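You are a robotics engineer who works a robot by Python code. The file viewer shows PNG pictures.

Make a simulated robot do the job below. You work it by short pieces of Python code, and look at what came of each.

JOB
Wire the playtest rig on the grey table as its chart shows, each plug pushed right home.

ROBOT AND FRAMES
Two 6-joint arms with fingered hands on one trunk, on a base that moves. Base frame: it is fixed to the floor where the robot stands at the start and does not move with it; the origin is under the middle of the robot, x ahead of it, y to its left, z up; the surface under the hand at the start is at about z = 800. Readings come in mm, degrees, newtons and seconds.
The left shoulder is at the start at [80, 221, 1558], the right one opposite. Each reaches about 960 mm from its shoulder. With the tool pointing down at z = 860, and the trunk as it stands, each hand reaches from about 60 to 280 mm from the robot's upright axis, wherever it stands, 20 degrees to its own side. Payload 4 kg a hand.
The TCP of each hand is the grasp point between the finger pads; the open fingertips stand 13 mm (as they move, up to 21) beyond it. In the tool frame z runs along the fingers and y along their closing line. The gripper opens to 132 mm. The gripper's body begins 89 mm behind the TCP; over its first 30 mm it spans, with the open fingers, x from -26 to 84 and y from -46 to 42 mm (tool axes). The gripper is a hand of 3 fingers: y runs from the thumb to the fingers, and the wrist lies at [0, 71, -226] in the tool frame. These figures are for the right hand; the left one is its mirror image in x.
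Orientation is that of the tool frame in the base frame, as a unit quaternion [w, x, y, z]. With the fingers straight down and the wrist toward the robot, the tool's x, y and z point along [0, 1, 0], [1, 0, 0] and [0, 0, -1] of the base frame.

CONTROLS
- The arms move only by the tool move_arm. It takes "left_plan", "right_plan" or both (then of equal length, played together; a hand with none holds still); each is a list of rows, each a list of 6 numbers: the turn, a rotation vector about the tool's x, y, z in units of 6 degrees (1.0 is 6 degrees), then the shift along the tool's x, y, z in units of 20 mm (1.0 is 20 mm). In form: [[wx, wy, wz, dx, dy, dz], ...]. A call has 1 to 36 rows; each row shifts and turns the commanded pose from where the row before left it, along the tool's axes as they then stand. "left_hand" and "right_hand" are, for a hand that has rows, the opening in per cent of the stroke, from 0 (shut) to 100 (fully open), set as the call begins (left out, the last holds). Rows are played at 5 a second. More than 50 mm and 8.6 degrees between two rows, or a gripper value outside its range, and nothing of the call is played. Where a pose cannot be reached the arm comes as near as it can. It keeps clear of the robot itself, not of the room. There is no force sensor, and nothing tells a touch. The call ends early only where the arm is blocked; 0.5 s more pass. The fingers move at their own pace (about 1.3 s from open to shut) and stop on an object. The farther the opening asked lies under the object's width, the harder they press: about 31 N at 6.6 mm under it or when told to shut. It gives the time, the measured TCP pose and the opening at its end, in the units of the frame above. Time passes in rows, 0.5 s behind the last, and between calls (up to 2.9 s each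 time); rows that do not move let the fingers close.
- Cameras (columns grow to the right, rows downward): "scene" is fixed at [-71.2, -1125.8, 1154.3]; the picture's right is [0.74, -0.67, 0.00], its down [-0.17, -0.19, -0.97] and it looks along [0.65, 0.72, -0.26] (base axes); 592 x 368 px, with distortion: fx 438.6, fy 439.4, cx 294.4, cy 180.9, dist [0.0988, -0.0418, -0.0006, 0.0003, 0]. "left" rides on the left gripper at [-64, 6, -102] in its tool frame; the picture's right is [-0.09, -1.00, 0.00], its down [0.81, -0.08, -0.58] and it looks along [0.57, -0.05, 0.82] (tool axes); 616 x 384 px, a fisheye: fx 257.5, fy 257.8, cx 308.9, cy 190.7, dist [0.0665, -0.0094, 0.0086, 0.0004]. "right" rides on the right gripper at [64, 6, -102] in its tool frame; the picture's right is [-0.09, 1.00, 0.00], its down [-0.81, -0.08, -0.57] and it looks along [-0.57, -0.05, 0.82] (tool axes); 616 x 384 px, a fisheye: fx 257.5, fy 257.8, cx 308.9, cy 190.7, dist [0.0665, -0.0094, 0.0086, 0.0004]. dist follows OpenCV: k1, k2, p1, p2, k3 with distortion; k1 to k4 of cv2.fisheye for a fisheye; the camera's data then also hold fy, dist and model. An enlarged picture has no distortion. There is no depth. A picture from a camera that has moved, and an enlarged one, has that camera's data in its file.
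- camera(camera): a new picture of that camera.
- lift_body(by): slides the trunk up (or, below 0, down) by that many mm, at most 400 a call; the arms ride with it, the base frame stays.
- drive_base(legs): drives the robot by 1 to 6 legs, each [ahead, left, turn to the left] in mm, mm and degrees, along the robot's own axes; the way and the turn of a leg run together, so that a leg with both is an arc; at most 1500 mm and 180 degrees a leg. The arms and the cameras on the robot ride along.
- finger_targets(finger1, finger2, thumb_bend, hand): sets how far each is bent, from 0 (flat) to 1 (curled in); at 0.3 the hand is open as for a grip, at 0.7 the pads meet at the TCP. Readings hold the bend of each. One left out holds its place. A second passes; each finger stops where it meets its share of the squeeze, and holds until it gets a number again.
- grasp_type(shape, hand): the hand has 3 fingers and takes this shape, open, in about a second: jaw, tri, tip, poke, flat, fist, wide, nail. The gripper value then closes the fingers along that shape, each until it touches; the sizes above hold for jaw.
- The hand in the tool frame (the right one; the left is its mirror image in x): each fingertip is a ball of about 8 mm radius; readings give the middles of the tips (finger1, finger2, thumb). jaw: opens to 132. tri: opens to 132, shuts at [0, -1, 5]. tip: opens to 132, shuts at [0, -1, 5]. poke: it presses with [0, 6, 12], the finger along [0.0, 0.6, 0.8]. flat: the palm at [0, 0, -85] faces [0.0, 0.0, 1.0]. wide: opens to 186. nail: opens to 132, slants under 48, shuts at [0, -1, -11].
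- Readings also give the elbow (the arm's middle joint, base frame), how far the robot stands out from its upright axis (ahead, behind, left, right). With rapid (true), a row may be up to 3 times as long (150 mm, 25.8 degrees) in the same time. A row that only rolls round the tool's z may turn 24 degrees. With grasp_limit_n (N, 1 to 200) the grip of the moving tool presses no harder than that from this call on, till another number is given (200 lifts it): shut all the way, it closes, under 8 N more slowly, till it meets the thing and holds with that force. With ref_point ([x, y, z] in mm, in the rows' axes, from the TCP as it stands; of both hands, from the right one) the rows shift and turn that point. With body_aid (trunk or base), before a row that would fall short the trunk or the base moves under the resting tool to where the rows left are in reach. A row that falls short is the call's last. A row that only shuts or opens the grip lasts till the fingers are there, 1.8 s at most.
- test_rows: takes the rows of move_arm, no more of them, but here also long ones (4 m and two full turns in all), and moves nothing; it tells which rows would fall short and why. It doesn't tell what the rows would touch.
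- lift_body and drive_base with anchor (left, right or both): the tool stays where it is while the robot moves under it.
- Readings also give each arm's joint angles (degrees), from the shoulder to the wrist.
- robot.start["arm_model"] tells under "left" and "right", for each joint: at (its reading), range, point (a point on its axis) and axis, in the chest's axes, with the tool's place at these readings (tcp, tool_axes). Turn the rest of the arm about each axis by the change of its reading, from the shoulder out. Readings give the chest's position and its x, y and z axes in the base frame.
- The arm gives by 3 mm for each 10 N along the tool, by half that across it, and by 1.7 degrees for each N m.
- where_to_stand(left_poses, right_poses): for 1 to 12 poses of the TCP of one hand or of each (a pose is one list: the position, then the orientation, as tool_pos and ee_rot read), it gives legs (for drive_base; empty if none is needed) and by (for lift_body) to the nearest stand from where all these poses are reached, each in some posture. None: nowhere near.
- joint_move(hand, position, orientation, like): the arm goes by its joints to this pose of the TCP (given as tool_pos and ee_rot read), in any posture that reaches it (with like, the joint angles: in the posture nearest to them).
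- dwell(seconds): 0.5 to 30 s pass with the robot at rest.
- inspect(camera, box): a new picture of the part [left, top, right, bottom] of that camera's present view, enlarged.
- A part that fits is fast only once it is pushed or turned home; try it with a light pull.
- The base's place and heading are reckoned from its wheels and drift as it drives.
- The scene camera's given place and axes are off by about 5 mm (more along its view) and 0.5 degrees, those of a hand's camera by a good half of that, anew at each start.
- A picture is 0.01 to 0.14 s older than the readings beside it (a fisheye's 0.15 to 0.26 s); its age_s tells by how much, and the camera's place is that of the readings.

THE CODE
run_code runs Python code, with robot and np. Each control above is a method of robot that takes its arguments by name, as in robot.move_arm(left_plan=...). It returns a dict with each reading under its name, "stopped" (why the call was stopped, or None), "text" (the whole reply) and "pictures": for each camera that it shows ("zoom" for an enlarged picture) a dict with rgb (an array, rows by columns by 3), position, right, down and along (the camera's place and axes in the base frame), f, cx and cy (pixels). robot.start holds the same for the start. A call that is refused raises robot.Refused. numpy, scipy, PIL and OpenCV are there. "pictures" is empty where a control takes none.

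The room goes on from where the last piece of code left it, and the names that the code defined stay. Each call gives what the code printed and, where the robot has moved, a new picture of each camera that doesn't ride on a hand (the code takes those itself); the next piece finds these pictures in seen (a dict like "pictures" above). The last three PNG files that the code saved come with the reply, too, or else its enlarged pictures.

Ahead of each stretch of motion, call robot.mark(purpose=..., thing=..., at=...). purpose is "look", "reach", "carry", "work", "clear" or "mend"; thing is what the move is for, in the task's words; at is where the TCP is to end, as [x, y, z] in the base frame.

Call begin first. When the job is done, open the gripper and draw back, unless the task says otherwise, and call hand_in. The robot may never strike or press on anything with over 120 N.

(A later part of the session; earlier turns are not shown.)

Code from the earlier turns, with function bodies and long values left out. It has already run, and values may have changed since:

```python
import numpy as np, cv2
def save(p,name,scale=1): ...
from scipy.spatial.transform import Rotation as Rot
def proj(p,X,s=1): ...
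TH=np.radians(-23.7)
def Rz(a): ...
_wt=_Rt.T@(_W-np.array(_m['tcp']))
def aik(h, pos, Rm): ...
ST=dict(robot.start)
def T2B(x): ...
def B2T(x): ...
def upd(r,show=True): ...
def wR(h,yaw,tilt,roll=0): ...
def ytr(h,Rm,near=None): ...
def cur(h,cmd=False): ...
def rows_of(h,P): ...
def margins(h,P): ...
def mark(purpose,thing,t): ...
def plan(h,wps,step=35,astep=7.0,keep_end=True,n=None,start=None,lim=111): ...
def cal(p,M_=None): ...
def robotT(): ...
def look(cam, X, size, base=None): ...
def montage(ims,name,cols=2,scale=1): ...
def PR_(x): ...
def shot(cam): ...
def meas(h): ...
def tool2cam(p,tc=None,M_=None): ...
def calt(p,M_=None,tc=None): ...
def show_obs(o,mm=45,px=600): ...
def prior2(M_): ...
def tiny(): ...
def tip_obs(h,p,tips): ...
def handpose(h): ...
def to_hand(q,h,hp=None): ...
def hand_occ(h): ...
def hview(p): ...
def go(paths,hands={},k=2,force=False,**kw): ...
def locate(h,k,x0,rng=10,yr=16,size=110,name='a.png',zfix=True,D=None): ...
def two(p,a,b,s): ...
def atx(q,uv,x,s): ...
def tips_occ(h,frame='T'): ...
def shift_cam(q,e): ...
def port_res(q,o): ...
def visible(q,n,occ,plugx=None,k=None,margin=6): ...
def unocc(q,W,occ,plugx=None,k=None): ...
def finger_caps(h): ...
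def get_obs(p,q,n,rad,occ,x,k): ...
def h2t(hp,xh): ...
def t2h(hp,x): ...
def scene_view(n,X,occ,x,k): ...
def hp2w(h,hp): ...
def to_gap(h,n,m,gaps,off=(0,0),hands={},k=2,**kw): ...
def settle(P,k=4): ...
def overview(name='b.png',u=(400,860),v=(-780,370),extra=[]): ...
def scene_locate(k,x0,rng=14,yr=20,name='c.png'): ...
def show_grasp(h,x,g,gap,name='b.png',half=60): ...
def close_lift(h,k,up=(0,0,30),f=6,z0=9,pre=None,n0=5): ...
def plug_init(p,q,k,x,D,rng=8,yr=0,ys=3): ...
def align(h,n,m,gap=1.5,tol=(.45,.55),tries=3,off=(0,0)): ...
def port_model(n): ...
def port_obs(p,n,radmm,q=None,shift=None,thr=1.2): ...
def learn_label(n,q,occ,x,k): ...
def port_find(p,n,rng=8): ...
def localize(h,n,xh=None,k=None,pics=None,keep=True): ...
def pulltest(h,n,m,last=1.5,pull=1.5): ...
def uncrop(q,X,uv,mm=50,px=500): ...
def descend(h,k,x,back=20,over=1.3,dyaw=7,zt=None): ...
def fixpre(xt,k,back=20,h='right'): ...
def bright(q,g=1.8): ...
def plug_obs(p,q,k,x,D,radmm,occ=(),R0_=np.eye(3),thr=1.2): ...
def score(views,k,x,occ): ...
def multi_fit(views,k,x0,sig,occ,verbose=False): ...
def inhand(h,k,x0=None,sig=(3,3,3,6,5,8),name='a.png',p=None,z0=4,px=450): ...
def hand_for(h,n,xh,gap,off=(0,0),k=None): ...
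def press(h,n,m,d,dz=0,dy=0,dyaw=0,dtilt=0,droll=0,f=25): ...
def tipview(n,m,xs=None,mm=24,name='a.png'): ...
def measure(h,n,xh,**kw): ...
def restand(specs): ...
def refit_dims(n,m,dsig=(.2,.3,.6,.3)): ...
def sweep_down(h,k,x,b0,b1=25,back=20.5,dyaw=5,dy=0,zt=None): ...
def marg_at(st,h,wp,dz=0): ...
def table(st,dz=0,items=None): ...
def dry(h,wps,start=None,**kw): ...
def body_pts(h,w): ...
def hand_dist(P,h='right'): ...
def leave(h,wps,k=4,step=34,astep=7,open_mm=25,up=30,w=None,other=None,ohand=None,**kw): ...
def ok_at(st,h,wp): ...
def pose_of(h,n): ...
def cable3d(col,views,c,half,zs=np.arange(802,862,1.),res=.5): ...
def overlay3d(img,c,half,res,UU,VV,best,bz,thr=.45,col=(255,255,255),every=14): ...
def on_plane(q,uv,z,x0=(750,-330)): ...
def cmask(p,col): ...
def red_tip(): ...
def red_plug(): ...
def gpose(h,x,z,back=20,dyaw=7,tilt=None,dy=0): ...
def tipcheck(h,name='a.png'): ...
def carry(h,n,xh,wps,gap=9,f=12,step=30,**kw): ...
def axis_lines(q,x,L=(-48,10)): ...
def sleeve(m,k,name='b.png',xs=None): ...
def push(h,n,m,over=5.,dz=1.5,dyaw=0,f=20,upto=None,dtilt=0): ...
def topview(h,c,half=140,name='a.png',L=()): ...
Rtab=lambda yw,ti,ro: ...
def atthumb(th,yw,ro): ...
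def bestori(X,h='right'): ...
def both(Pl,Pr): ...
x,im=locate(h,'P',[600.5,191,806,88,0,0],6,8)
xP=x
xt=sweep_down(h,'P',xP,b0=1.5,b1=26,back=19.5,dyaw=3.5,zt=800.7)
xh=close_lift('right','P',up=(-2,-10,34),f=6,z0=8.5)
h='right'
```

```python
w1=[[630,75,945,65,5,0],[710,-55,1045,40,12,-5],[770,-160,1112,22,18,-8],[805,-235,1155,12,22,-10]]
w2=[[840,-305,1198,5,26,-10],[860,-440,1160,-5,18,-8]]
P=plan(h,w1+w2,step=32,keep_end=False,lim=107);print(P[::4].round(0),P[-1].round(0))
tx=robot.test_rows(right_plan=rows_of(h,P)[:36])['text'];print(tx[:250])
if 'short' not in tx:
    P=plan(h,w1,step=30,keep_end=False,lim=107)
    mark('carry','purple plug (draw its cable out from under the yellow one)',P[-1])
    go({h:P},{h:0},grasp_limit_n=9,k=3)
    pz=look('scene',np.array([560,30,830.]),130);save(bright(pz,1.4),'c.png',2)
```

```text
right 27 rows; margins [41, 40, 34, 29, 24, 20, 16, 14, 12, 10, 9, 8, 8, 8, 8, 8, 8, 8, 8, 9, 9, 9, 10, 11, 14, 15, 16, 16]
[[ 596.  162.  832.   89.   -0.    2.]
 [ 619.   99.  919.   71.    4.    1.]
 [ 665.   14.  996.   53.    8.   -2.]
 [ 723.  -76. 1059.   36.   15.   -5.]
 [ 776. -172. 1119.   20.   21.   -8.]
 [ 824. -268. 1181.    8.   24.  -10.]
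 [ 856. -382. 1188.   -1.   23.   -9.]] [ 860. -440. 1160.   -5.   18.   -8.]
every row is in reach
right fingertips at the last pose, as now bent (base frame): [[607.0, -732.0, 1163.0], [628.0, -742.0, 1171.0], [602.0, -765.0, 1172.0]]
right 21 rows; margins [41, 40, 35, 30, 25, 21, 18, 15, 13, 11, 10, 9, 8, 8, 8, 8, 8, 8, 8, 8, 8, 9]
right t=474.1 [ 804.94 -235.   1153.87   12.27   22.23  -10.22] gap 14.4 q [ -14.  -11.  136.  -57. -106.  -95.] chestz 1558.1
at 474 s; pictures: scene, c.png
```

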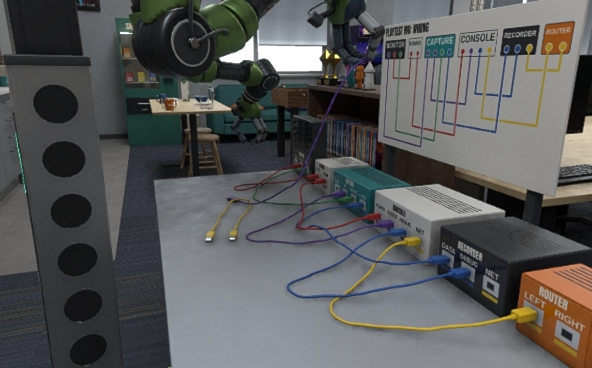

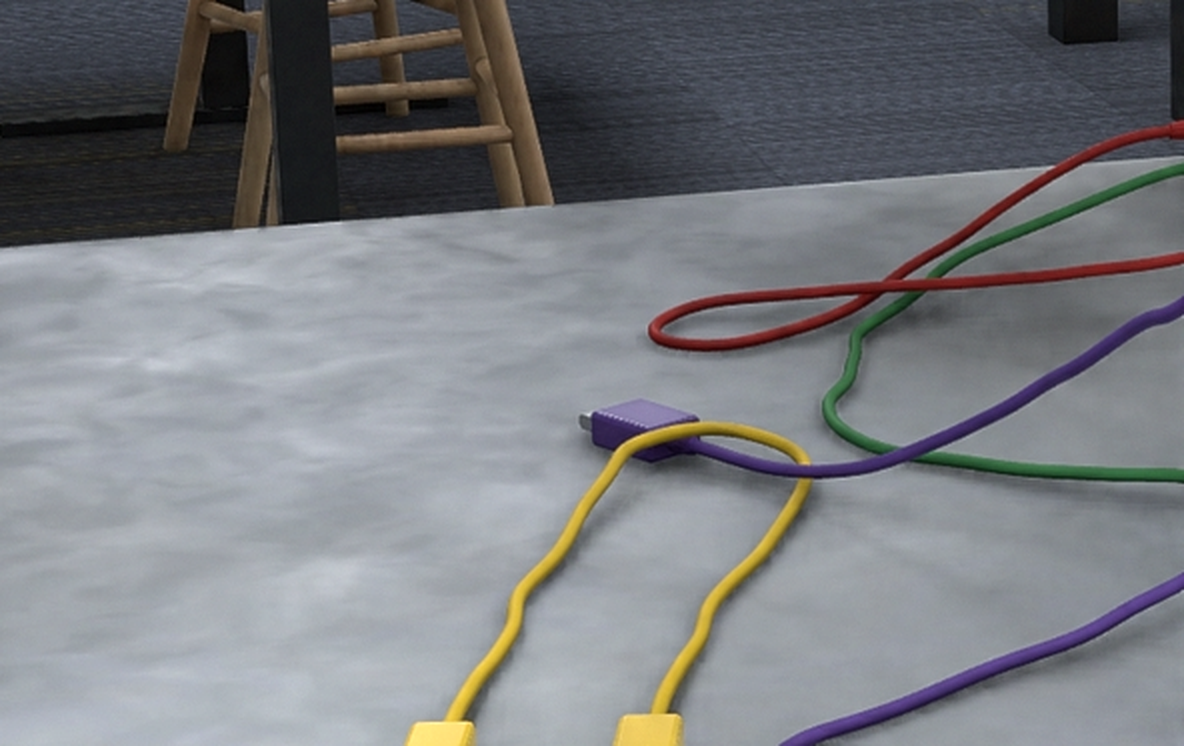

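```python
pz=look('scene',np.array([575,35,808.]),42);save(bright(pz,1.4),'a.png',2)
p=shot('right');save(bright(p,1.3),'b.png',2)
ps=overview('c.png',u=(420,860),v=(-350,250))
```

```text
at 474 s; pictures: a.png, b.png, c.png
```

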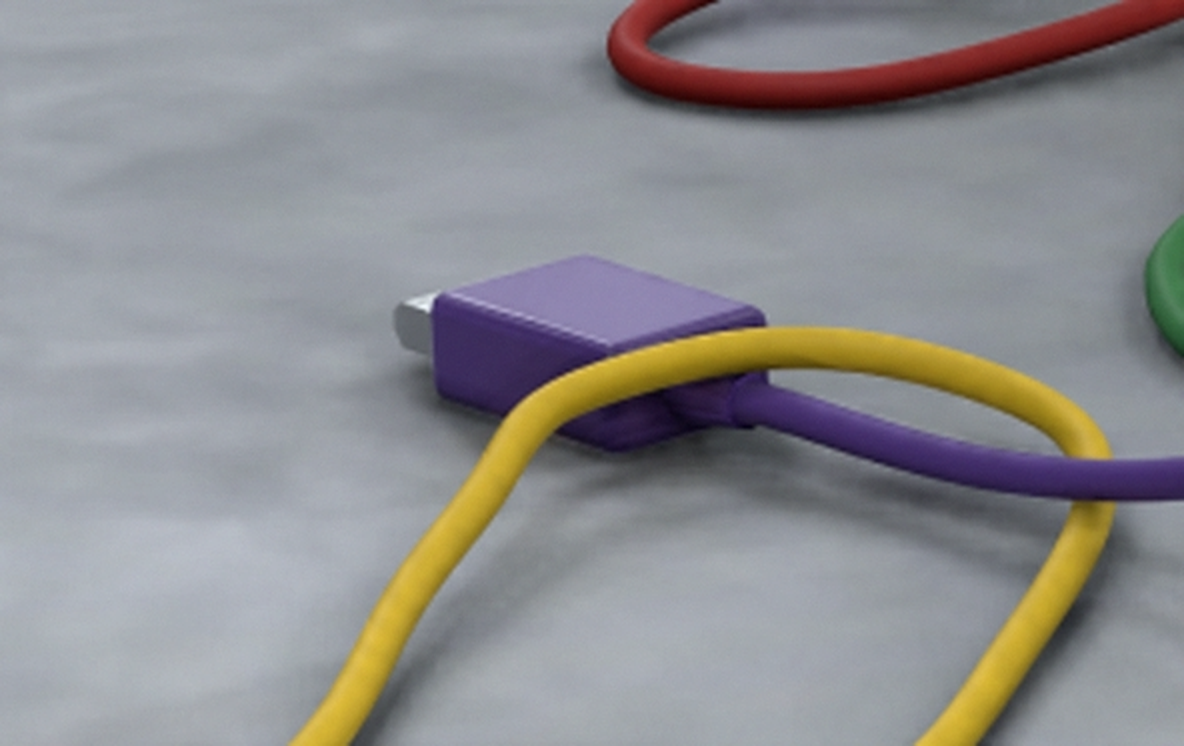

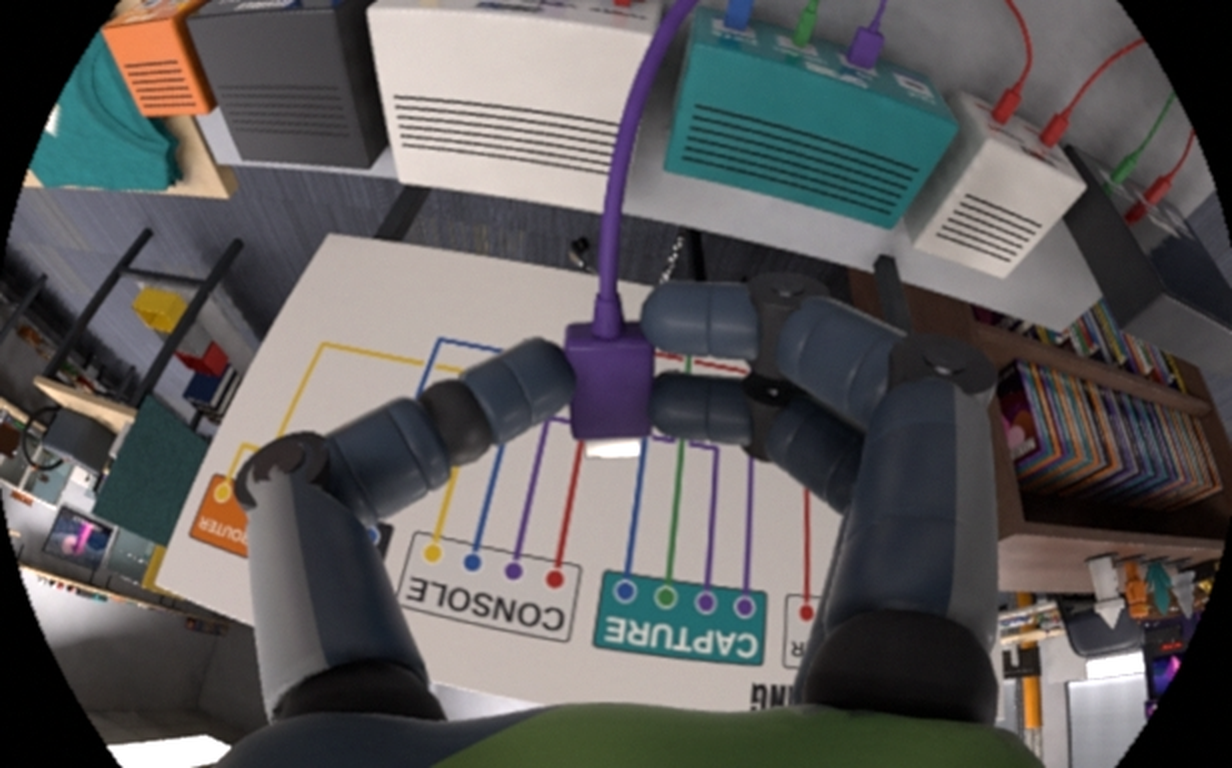

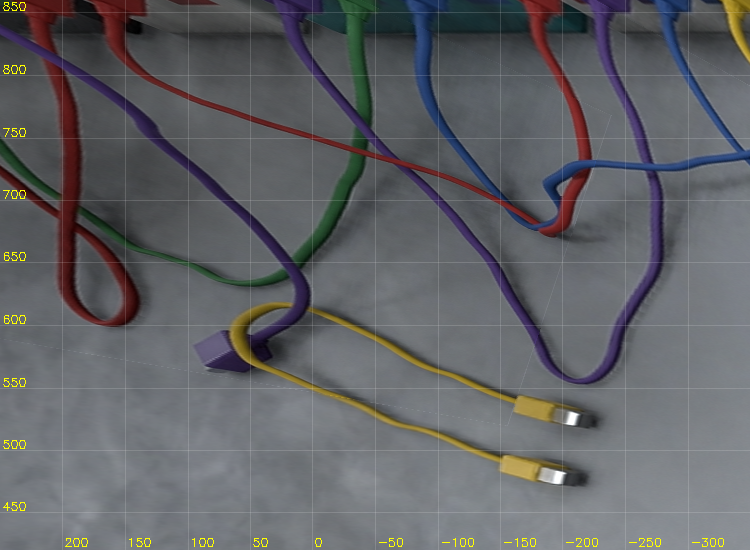

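```python
st=robotT();s0=cur('right',True)
for X in ([825,-235,1240],[835,-235,1265],[845,-225,1285]):
    res=[]
    for yw in range(-10,70,5):
        for ti in range(0,60,4):
            for ro in range(-40,11,5):
                qq,mg,r,d=marg_at(st,'right',np.r_[X,yw,ti,ro])
                if mg>7:
                    ang=np.degrees(Rot.from_matrix(wR('right',yw,ti,ro)@wR('right',*s0[3:]).T).magnitude())
                    res.append((round(ang),yw,ti,ro,round(mg),qq.round(0)))
    res.sort(key=lambda a:a[0]);print(X,res[:3])
```

```text
[825, -235, 1240] [(11, 15, 24, -20, 8, array([ -18.,   -1.,  139.,  -69., -107., -111.])), (12, 10, 28, -20, 8, array([ -19.,   -2.,  139.,  -72., -107., -105.])), (13, 20, 20, -20, 8, array([ -16.,   -0.,  139.,  -67., -106., -117.]))]
[835, -235, 1265] [(11, 15, 24, -20, 7, array([ -17.,    3.,  140.,  -70., -108., -116.])), (13, 20, 20, -20, 7, array([ -15.,    4.,  140.,  -68., -107., -122.])), (15, 15, 20, -25, 7, array([ -19.,    5.,  136.,  -76., -108., -119.]))]
[845, -225, 1285] [(16, 10, 28, -25, 8, array([ -21.,    6.,  137.,  -79., -107., -114.])), (16, 15, 24, -25, 8, array([ -20.,    7.,  137.,  -76., -107., -119.])), (17, 5, 36, -20, 8, array([ -20.,    3.,  139.,  -77., -107., -105.]))]
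at 474 s; pictures: none, as the robot has not moved
```

```python
h='right'
P=plan(h,[[822,-235,1210,14,23,-17],[838,-238,1266,15,24,-21]],step=16,keep_end=False,lim=109)
mark('carry','purple plug (draw its cable out from under the yellow one)',P[-1])
go({h:P},k=4)
pz=look('scene',np.array([590,10,820.]),80);save(bright(pz,1.4),'a.png',2)
```

```text
right 9 rows; margins [9, 9, 8, 8, 8, 8, 8, 8, 7, 7]
right t=476.8 [ 839.14 -239.51 1263.4    14.95   23.79  -20.59] gap 14.4 q [ -16.    2.  140.  -70. -107. -116.] chestz 1558.1
at 477 s; pictures: scene, a.png
```

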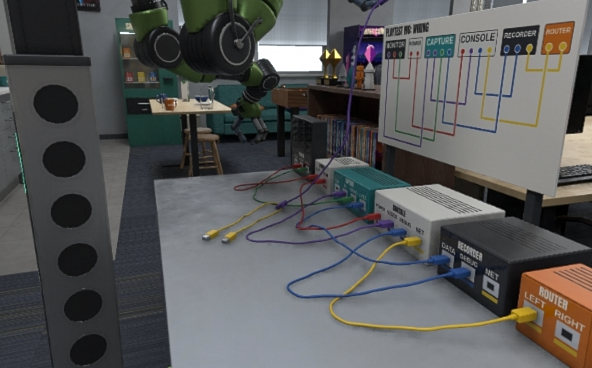

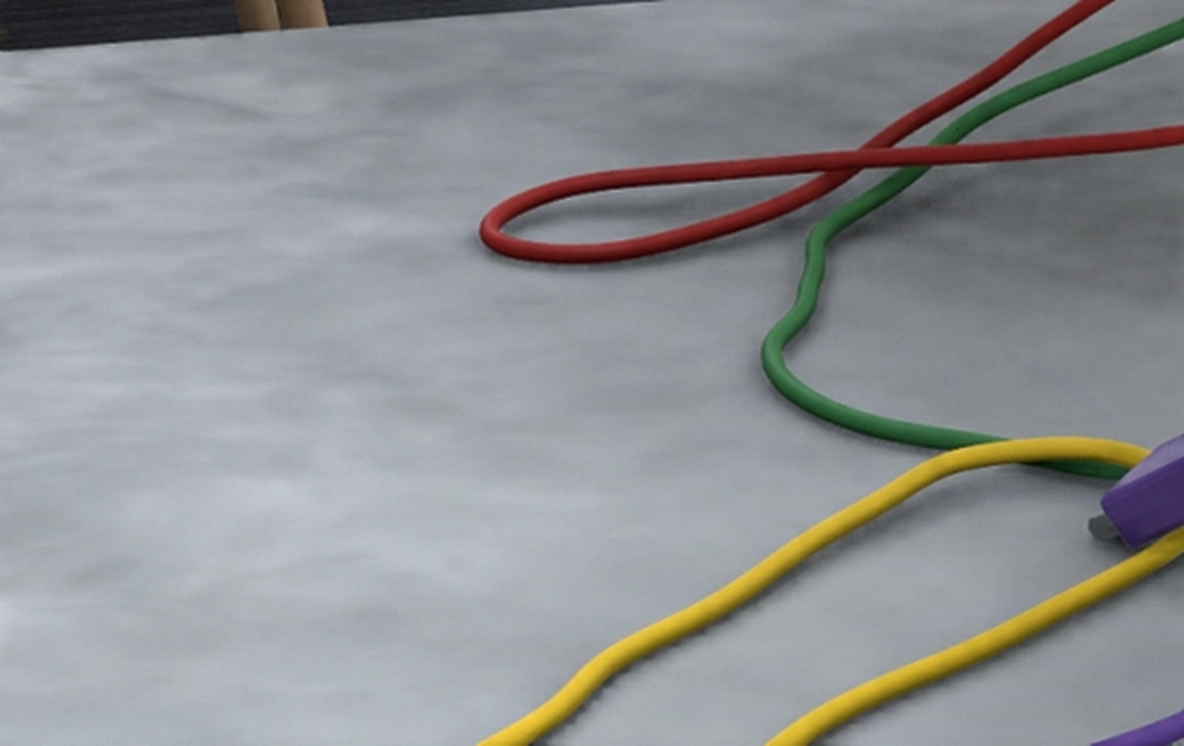

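```python
pz=look('scene',np.array([680,-45,820.]),70);save(bright(pz,1.4),'a.png',2)
ps=overview('c.png',u=(420,860),v=(-350,250))
p=shot('left');save(bright(p,1.3),'b.png',2)
```

```text
at 477 s; pictures: a.png, c.png, b.png
```

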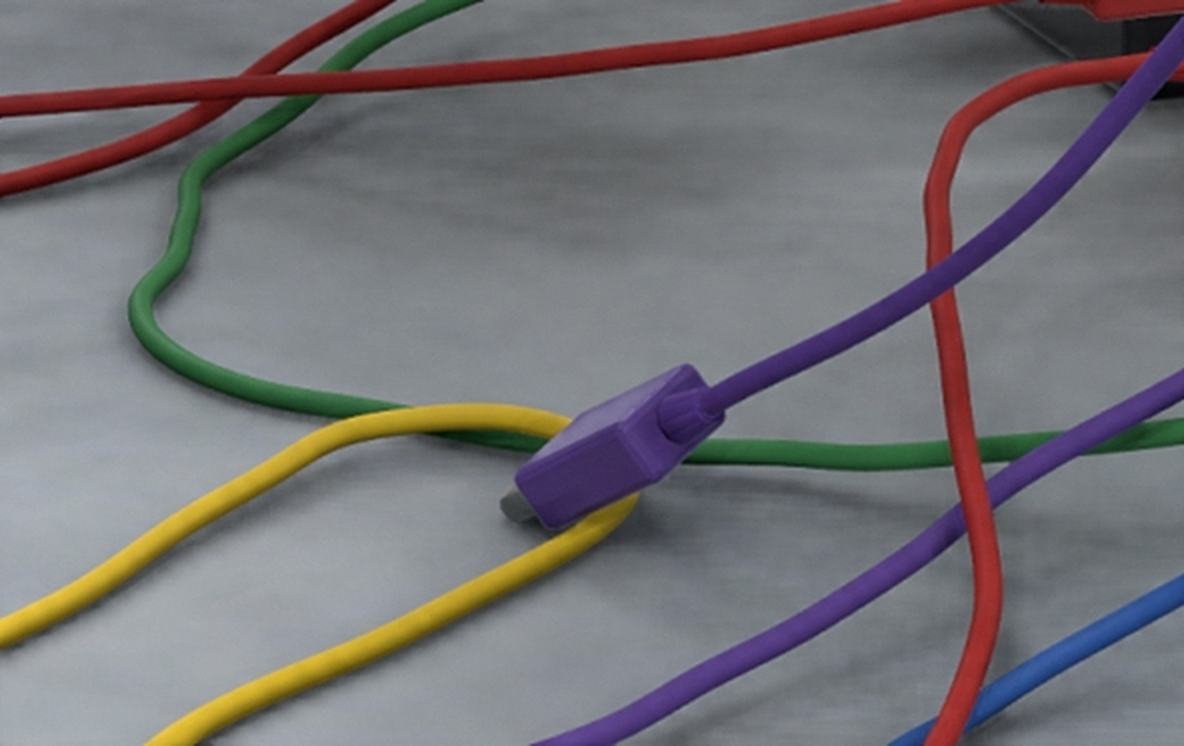

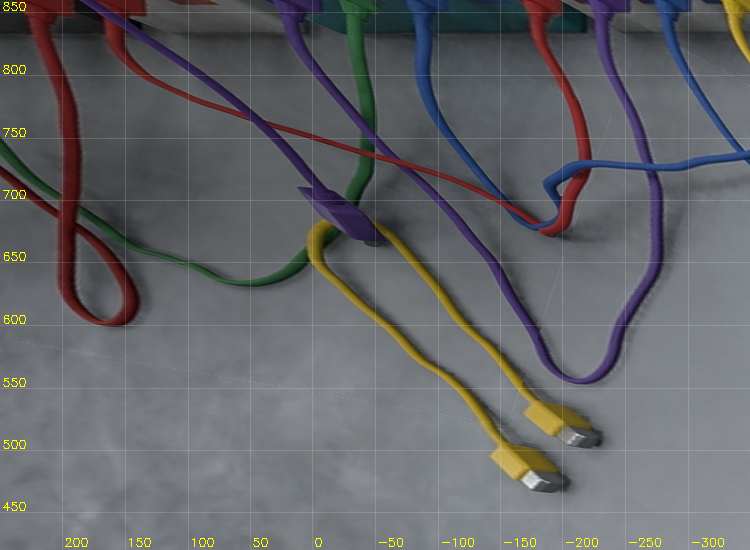

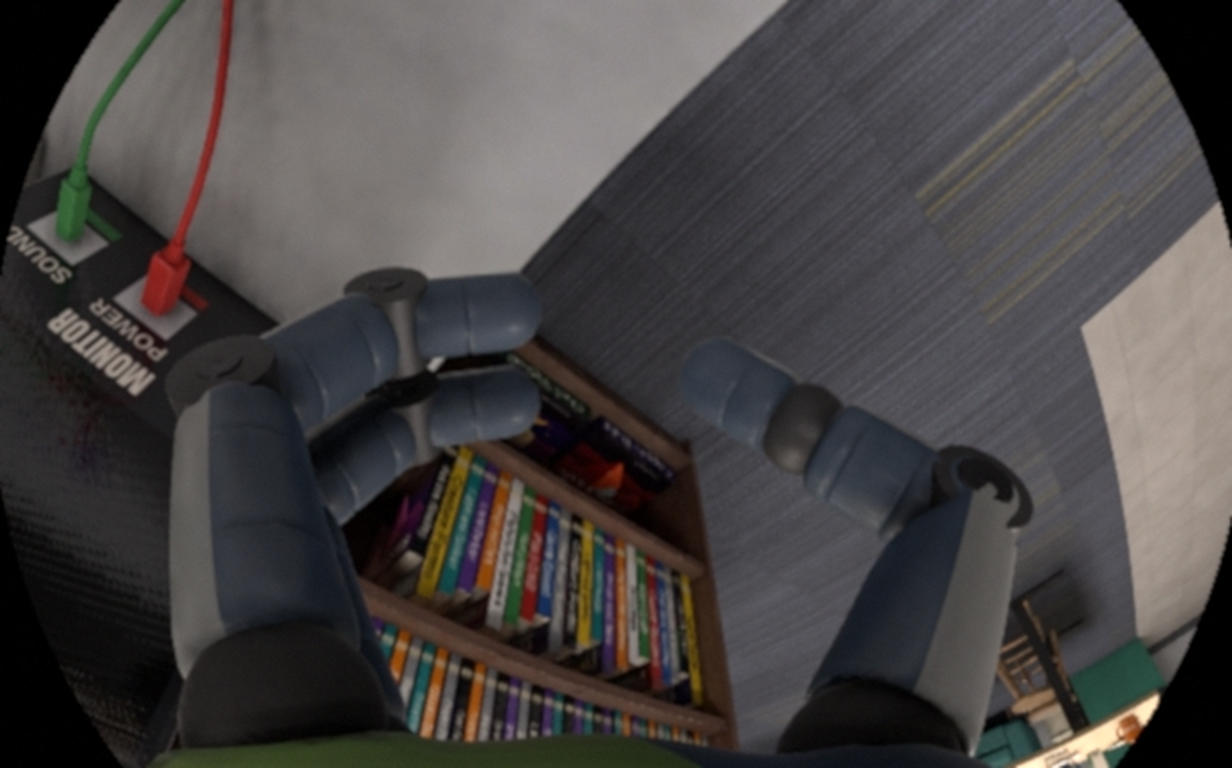

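```python
st=robotT();s0=cur('right',True)
Rcur=wR('right',*s0[3:])
rs=Rot.random(6000,random_state=1)
def search(X,st=st,dz=0,n=3,mgmin=6,rmin=250):
    res=[]
    c=T2B(np.array([st[0],st[1],0.]));c[2]=1558+dz;C=Rz(st[2]+np.degrees(TH));XB=T2B(np.array(X,float))
    for Rm in RM:
        w=C.T@(XB+Rm@_wt-c)
        if np.hypot(w[0],w[1])<rmin or w[0]<200: continue
        qq,mg,d=aik('right',C.T@(XB+[0,0,4]-c),C.T@Rm)
        if mg>mgmin:
            res.append((round(np.degrees(np.arccos(np.clip((np.trace(Rm@Rcur.T)-1)/2,-1,1)))),ytr('right',Rm,40).round(0),round(mg),qq.round(0),w.round(0)))
    res.sort(key=lambda a:a[0]);return res[:n]
RM=[r.as_matrix() for r in rs if np.degrees((r*Rot.from_matrix(Rcur).inv()).magnitude())<130]
print(len(RM))
for X in ([760,-120,1350],[690,-50,1385],[620,20,1385],[560,70,1385],[720,50,1385]):
    print(X)
    for r in search(X): print('   ',r)
print(ST['stands out'],ST['left_elbow'],B2T(np.array(ST['left_elbow'])),B2T(np.array(ST['right_elbow'])))
```

```text
2841
[760, -120, 1350]
    (22, array([ 22.,  23., -42.]), 7, array([ -49.,   12.,  134., -107., -108., -131.]), array([ 296.,   37., -100.]))
    (27, array([  5.,  49., -36.]), 8, array([ -53.,    4.,  137., -111., -107., -107.]), array([ 262.,   28., -131.]))
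    (31, array([ 28.,  17., -51.]), 12, array([ -51.,    9.,  131., -110., -103., -133.]), array([ 293.,   49., -126.]))
[690, -50, 1385]
    (34, array([ 15.,  32., -54.]), 7, array([ -66.,   16.,  124., -128., -108., -131.]), array([ 233.,  137., -116.]))
    (42, array([ 24.,  28., -61.]), 12, array([ -68.,   12.,  125., -127., -103., -132.]), array([ 215.,  130., -139.]))
    (42, array([ -8.,  63., -50.]), 6, array([ -68.,   10.,  122., -134., -109., -110.]), array([ 218.,  134., -160.]))
[620, 20, 1385]
    (62, array([ 79., -42., -64.]), 6, array([ -74.,   23.,  103., -132., -109., -159.]), array([ 205.,  242., -164.]))
    (70, array([ 91., -65., -67.]), 6, array([ -71.,   23.,   96., -139., -109., -163.]), array([ 237.,  253., -200.]))
    (73, array([ 99., -69., -63.]), 7, array([ -73.,   22.,   98., -135., -106., -165.]), array([ 221.,  247., -199.]))
[560, 70, 1385]
    (116, array([ 113., -130.,  -42.]), 6, array([ -68.,   23.,   74., -152., -109.,  159.]), array([ 272.,  269., -327.]))
    (116, array([ 126., -126.,  -37.]), 8, array([ -75.,   20.,   80., -144., -102.,  164.]), array([ 209.,  269., -320.]))
    (119, array([ 113., -132.,  -39.]), 8, array([ -68.,   22.,   74., -152., -107.,  156.]), array([ 273.,  262., -336.]))
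[720, 50, 1385]
    (31, array([ 32.,  29., -44.]), 7, array([ -67.,   25.,  117., -111., -108., -125.]), array([247., 179., -81.]))
    (31, array([ 31.,  35., -42.]), 9, array([ -67.,   23.,  120., -109., -106., -120.]), array([234., 164., -82.]))
    (32, array([ 20.,  37., -48.]), 6, array([ -67.,   25.,  112., -118., -109., -119.]), array([ 254.,  198., -105.]))
[541.0, 290.0, 423.0, 333.0] [461.9, -4.3, 1187.7] [ 423.84  185.88 1187.7 ] [ 509.2  -246.69 1185.3 ]
at 477 s; pictures: none, as the robot has not moved
```

```python
h='right'
def bestnear(X,ref,mgmin=7,wt=1.):
    res=[]
    for yw in range(-10,71,6):
        for ti in range(0,70,5):
            for ro in range(-75,-10,5):
                qq,mg,r,d=marg_at(st,'right',np.r_[X,yw,ti,ro])
                if mg>mgmin and r>255:
                    res.append((round(np.degrees(Rot.from_matrix(wR('right',yw,ti,ro)@wR('right',*ref).T).magnitude())),yw,ti,ro,round(mg),round(r)))
    res.sort();return res[:3]
for X in ([775,-160,1315],[705,-80,1350],[695,-60,1390],[710,60,1390],[730,30,1330],[770,-80,1230]):
    print(X,bestnear(np.array(X,float),[20,28,-40]))
```

```text
[775, -160, 1315] [(2, 20, 30, -40, 7, 282), (3, 20, 25, -40, 8, 298), (5, 14, 30, -40, 7, 299)]
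[705, -80, 1350] [(17, 32, 15, -55, 8, 260), (17, 38, 10, -50, 7, 257), (20, 14, 35, -60, 9, 257)]
[695, -60, 1390] [(11, 14, 35, -50, 7, 258), (14, 32, 15, -50, 8, 264), (15, 20, 25, -55, 8, 274)]
[710, 60, 1390] [(14, 32, 25, -50, 7, 324), (14, 32, 30, -45, 8, 302), (16, 20, 40, -50, 8, 316)]
[730, 30, 1330] [(14, 32, 30, -45, 7, 293), (16, 26, 35, -50, 8, 299), (17, 26, 30, -55, 7, 320)]
[770, -80, 1230] [(7, 26, 30, -40, 7, 283), (9, 26, 30, -45, 8, 282), (10, 32, 20, -45, 7, 298)]
at 477 s; pictures: none, as the robot has not moved
```

```python
w1=[[780,-165,1315,20,27,-40],[718,-90,1352,28,25,-51]]
w2=[[705,-60,1392,28,25,-52],[712,60,1392,30,28,-50],[735,20,1320,30,28,-48],[780,-100,1200,24,24,-34]]
P=plan(h,w1+w2,step=25,keep_end=False,lim=110);print(P[::3].round(0))
tx=robot.test_rows(right_plan=rows_of(h,P)[:36])['text'];print(tx[:400])
```

```text
right 28 rows; margins [7, 7, 7, 7, 7, 8, 9, 10, 10, 9, 8, 8, 6, 4, 3, 1, 0, -1, -2, -2, -1, 0, 2, 5, 6, 8, 10, 11, 10]
[[ 839. -240. 1263.   15.   24.  -21.]
 [ 806. -197. 1295.   17.   26.  -33.]
 [ 764. -146. 1324.   22.   27.  -44.]
 [ 720.  -93. 1349.   25.   29.  -48.]
 [ 705.  -45. 1392.   19.   38.  -39.]
 [ 708.   28. 1392.   17.   46.  -27.]
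 [ 724.   42. 1358.   16.   53.  -15.]
 [ 742.    4. 1299.   14.   61.   -4.]
 [ 761.  -43. 1246.   14.   64.    2.]
 [ 778.  -93. 1205.   13.   58.   -4.]]
right hand would fall short: row 17, 19 (row 17: joint 5 at its end (1 is at the shoulder); short by 9.0 mm and 3.0 degrees; another posture of the arm reaches the last pose; with body_aid the robot looks for a place from which the rows are in reach)
right fingertips at the last pose, as now bent (base frame): [[662.0, -392.0, 1197.0], [675.0, -392.0, 1217.0], [661.0, -423.0, 1212.0]]
at 477 s; pictures: scene
```

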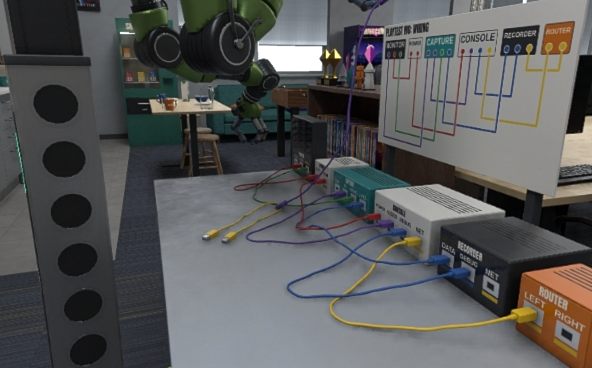

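```python
w1=[[780,-165,1315,20,27,-41],[718,-90,1352,28,25,-53]]
w2=[[705,-60,1392,28,25,-54],[712,60,1392,32,28,-52],[738,20,1325,30,30,-50],[785,-100,1200,26,24,-42]]
P=plan(h,w1+w2,step=25,keep_end=False,lim=999);print(P[::3].round(0))
tx=robot.test_rows(right_plan=rows_of(h,P)[:36])['text'];print(tx[:400])
```

```text
right 28 rows; margins [7, 7, 7, 7, 8, 9, 10, 11, 11, 11, 11, 12, 12, 11, 10, 10, 10, 10, 9, 9, 9, 8, 8, 7, 7, 7, 7, 7, 7]
[[ 839. -240. 1263.   15.   24.  -21.]
 [ 806. -197. 1295.   17.   26.  -33.]
 [ 763. -146. 1324.   22.   27.  -45.]
 [ 720.  -93. 1349.   28.   25.  -53.]
 [ 705.  -45. 1392.   28.   25.  -54.]
 [ 708.   28. 1392.   31.   27.  -53.]
 [ 726.   41. 1359.   31.   29.  -51.]
 [ 747.    2. 1301.   29.   30.  -49.]
 [ 767.  -45. 1249.   28.   28.  -46.]
 [ 783.  -93. 1205.   26.   25.  -42.]]
every row is in reach
right fingertips at the last pose, as now bent (base frame): [[663.0, -397.0, 1196.0], [684.0, -389.0, 1204.0], [674.0, -416.0, 1222.0]]
at 477 s; pictures: scene
```

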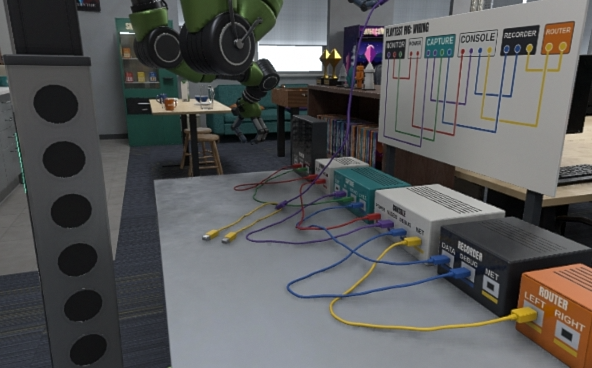

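```python
P=plan(h,[[785,-170,1306,20,27,-41],[718,-90,1338,28,25,-54]],step=20,keep_end=False,lim=999)
mark('carry','purple cable (lay its loose end on a free spot)',P[-1])
go({h:P},k=3)
pz=look('scene',np.array([680,-45,840.]),90);save(bright(pz,1.4),'a.png',2)
```

```text
right 12 rows; margins [7, 7, 7, 7, 8, 8, 9, 10, 11, 11, 11, 10, 10]
right t=480.4 [ 716.48  -90.22 1341.48   27.95   25.15  -53.8 ] gap 13.6 q [ -63.    4.  132. -117. -106. -127.] chestz 1558.4
at 480 s; pictures: scene, a.png
```

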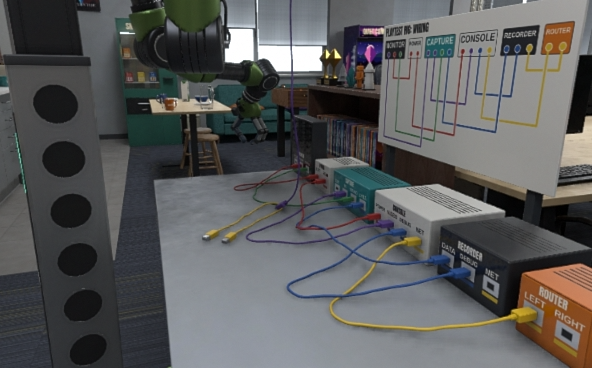

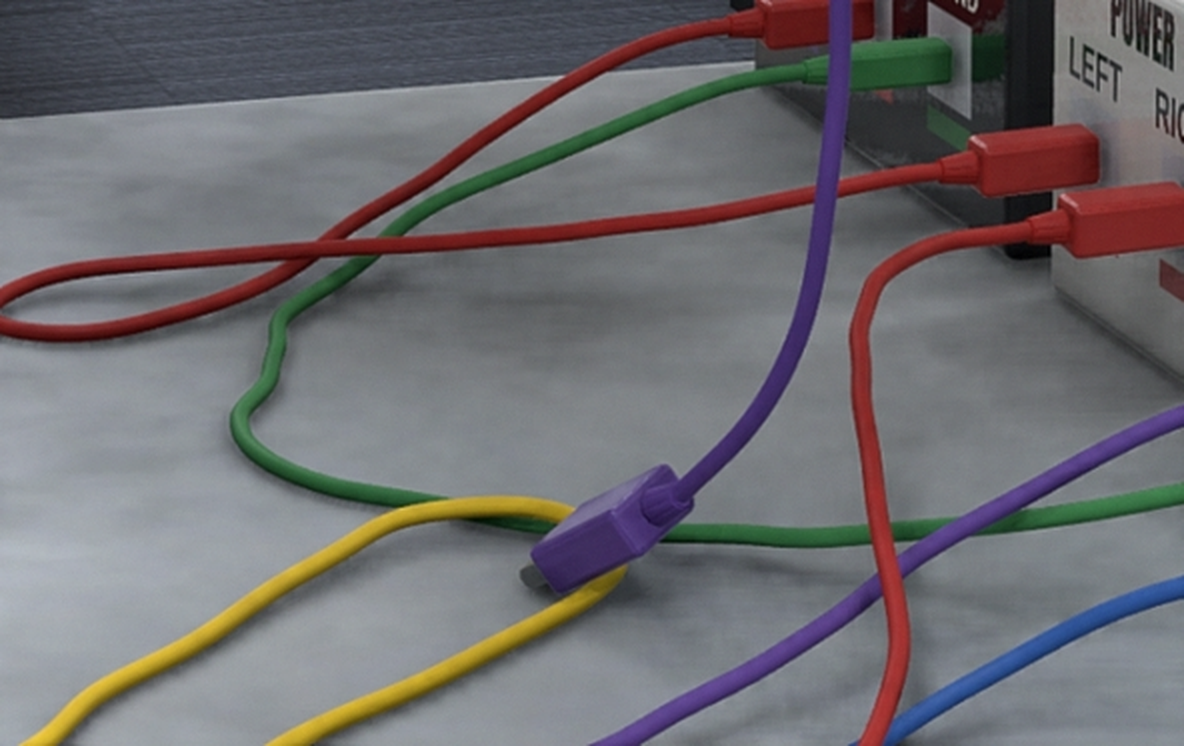

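```python
s0=cur(h,True);e=np.array([703,-68,1396,28,25,-55.]);t=np.linspace(0,1,9);w=t*t*(3-2*t)
P=s0+(e-s0)*w[:,None];print([round(x[1]) for x in margins(h,P)])
go({h:P},k=1)
ims=[]
for i in range(3):
    pz=look('scene',np.array([685,-45,850.]),80);ims.append(cv2.resize(bright(pz,1.4)['rgb'],(600,372)))
montage(ims,'a.png',2)
```

```text
[10, 10, 11, 11, 12, 12, 13, 13, 13]
right t=482.5 [ 701.25  -66.4  1398.76   27.85   25.15  -55.  ] gap 13.5 q [ -67.   13.  132. -122. -102. -136.] chestz 1558.4
at 483 s; pictures: scene, a.png
```

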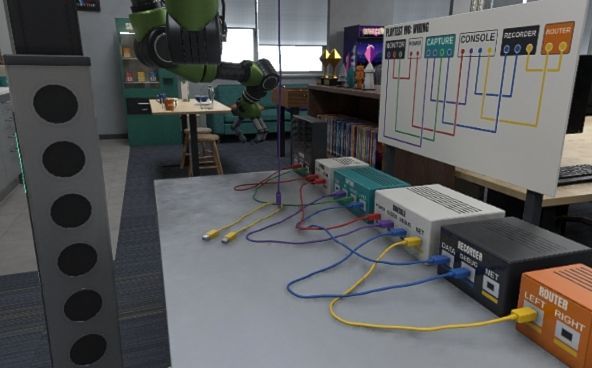

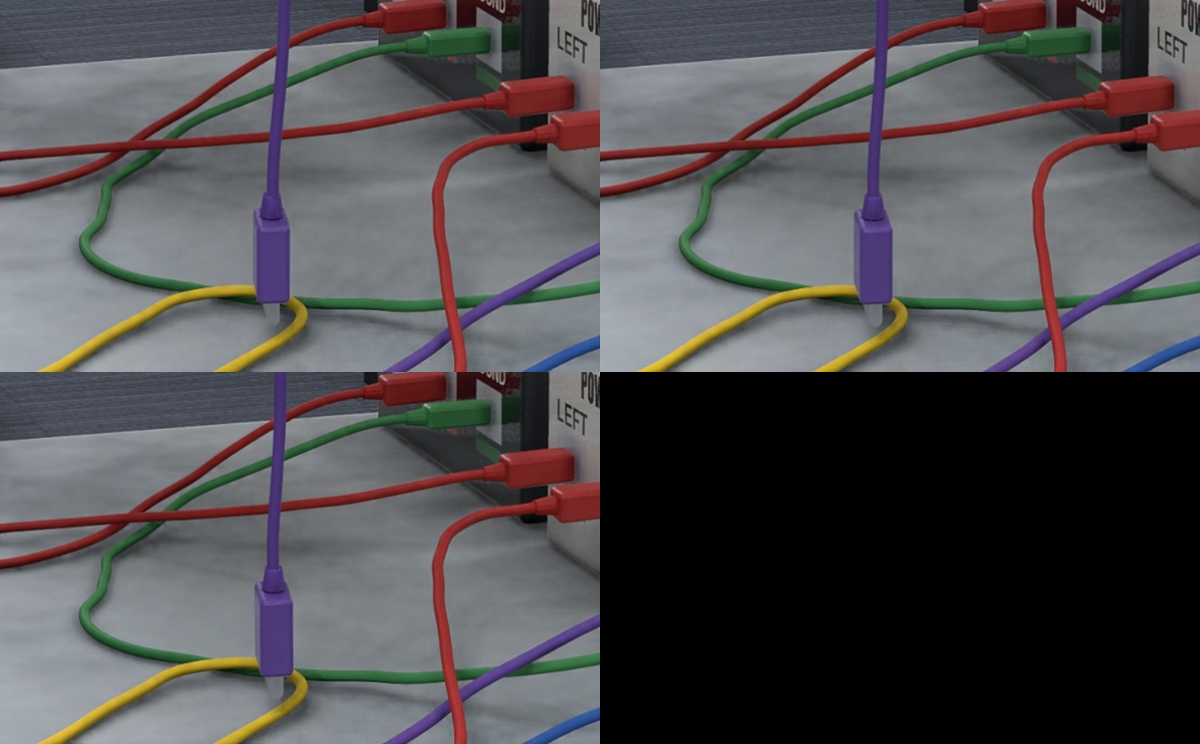

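```python
pz=look('scene',np.array([680,-60,830.]),50);save(bright(pz,1.5),'a.png',2)
q=cal(pz);print(pz['rgb'].shape)
hsv=cv2.cvtColor(np.ascontiguousarray(pz['rgb']).astype(np.uint8),cv2.COLOR_RGB2HSV).astype(int)
for v in (-110,-95,-80,-65,-50):
    for z in (800.6,):
        print(v,[proj(q,np.array([u,v,z]))[0].round(0)*2 for u in (660,670,680)])
```

```text
(373, 592, 3)
-110 [array([558., 822.]), array([654., 812.]), array([748., 800.])]
-95 [array([516., 774.]), array([610., 764.]), array([704., 754.])]
-80 [array([476., 728.]), array([568., 718.]), array([660., 708.])]
-65 [array([436., 684.]), array([528., 674.]), array([618., 664.])]
-50 [array([396., 640.]), array([488., 630.]), array([578., 622.])]
at 485 s; pictures: a.png
```

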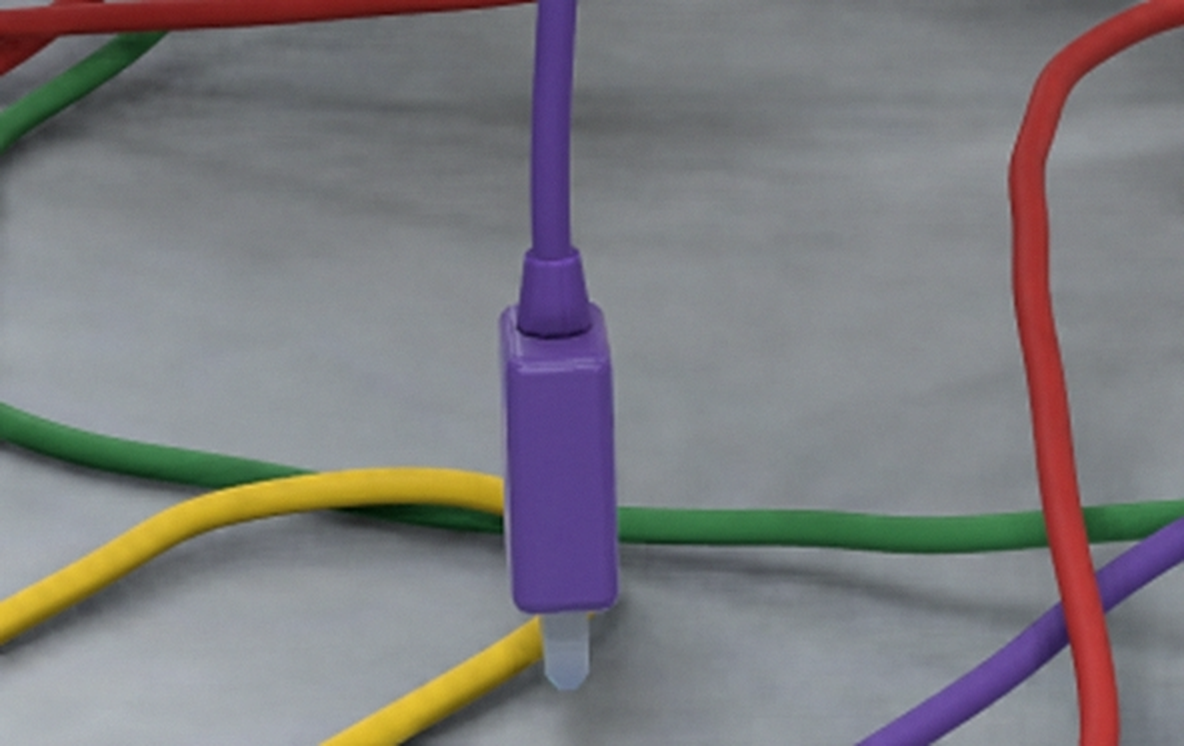

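```python
s0=cur(h,True);a=s0+[0,0,22,-2,1,-1];e=np.array([707,94,1417,27,31,-57.])
t=np.linspace(0,1,16);w=np.where(t<.5,2*t*t,1-2*(1-t)**2)
P=a+(e-a)*w[:,None];P[0]=s0;P[1,2]-=15;P[2,2]-=7;P[3,2]-=2
print([round(x[1]) for x in margins(h,P)])
go({h:P},k=1)
ims=[]
for i in range(4):
    pz=look('scene',np.array([685,80,840.]),80);ims.append(cv2.resize(bright(pz,1.4)['rgb'],(600,372)))
    if i<3: upd(robot.dwell(seconds=.5))
montage(ims,'a.png',2)
```

```text
[13, 14, 15, 15, 15, 14, 14, 13, 12, 12, 11, 11, 11, 10, 10, 10]
right t=488.4 [ 706.51   95.34 1420.37   26.8    31.21  -57.11] gap 13.1 q [ -70.   31.  104. -122. -105. -125.] chestz 1557.2
at 490 s; pictures: scene, a.png
```

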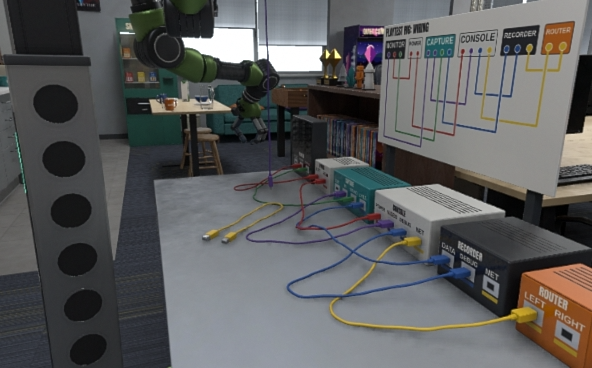

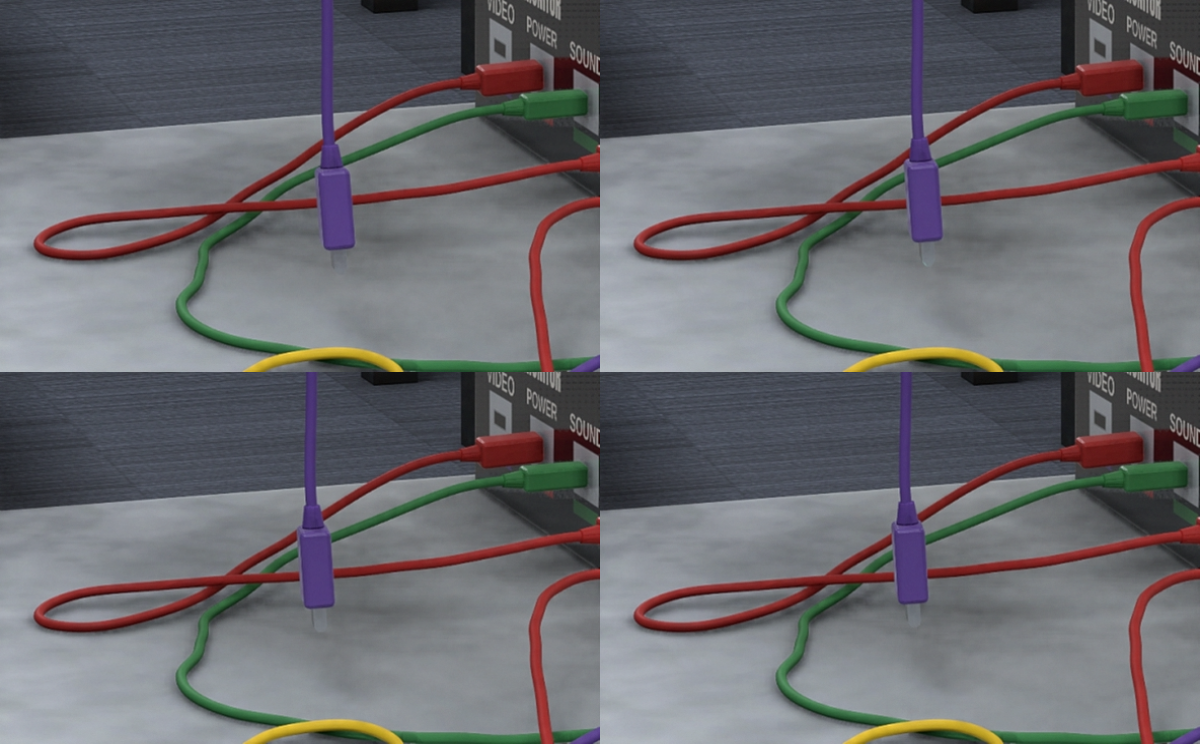

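```python
s0=cur(h,True);a=s0+[-21,10,-11,0,0,0]
A=np.linspace(s0,a,9);B=np.array([a+np.array([14.5,-7,-8,0,0,.3])*i for i in range(1,5)])
Cc=plan(h,[[778,35,1335,27,29,-52],[800,-35,1265,26,26,-45],[808,-100,1205,25,23,-39]],step=24,keep_end=False,lim=999,start=B[-1])
P=np.vstack([A,B,Cc[1:]]);print(len(P),[round(x[1]) for x in margins(h,P)])
go({h:P},k=3)
pz=look('scene',np.array([715,55,830.]),80);save(bright(pz,1.4),'a.png',2)
ps=overview('c.png',u=(420,860),v=(-350,250))
```

```text
right 13 rows; margins [10, 10, 10, 10, 10, 10, 9, 8, 8, 8, 8, 8, 8, 8]
26 [10, 10, 10, 9, 9, 9, 8, 8, 8, 8, 9, 10, 10, 10, 10, 10, 10, 10, 9, 8, 8, 8, 8, 8, 8, 8]
right t=498.5 [ 808.85  -98.3  1207.53   25.18   23.11  -38.94] gap 12.7 q [ -45.    1.  120.  -91. -107. -102.] chestz 1557.9
at 499 s; pictures: scene, a.png, c.png
```

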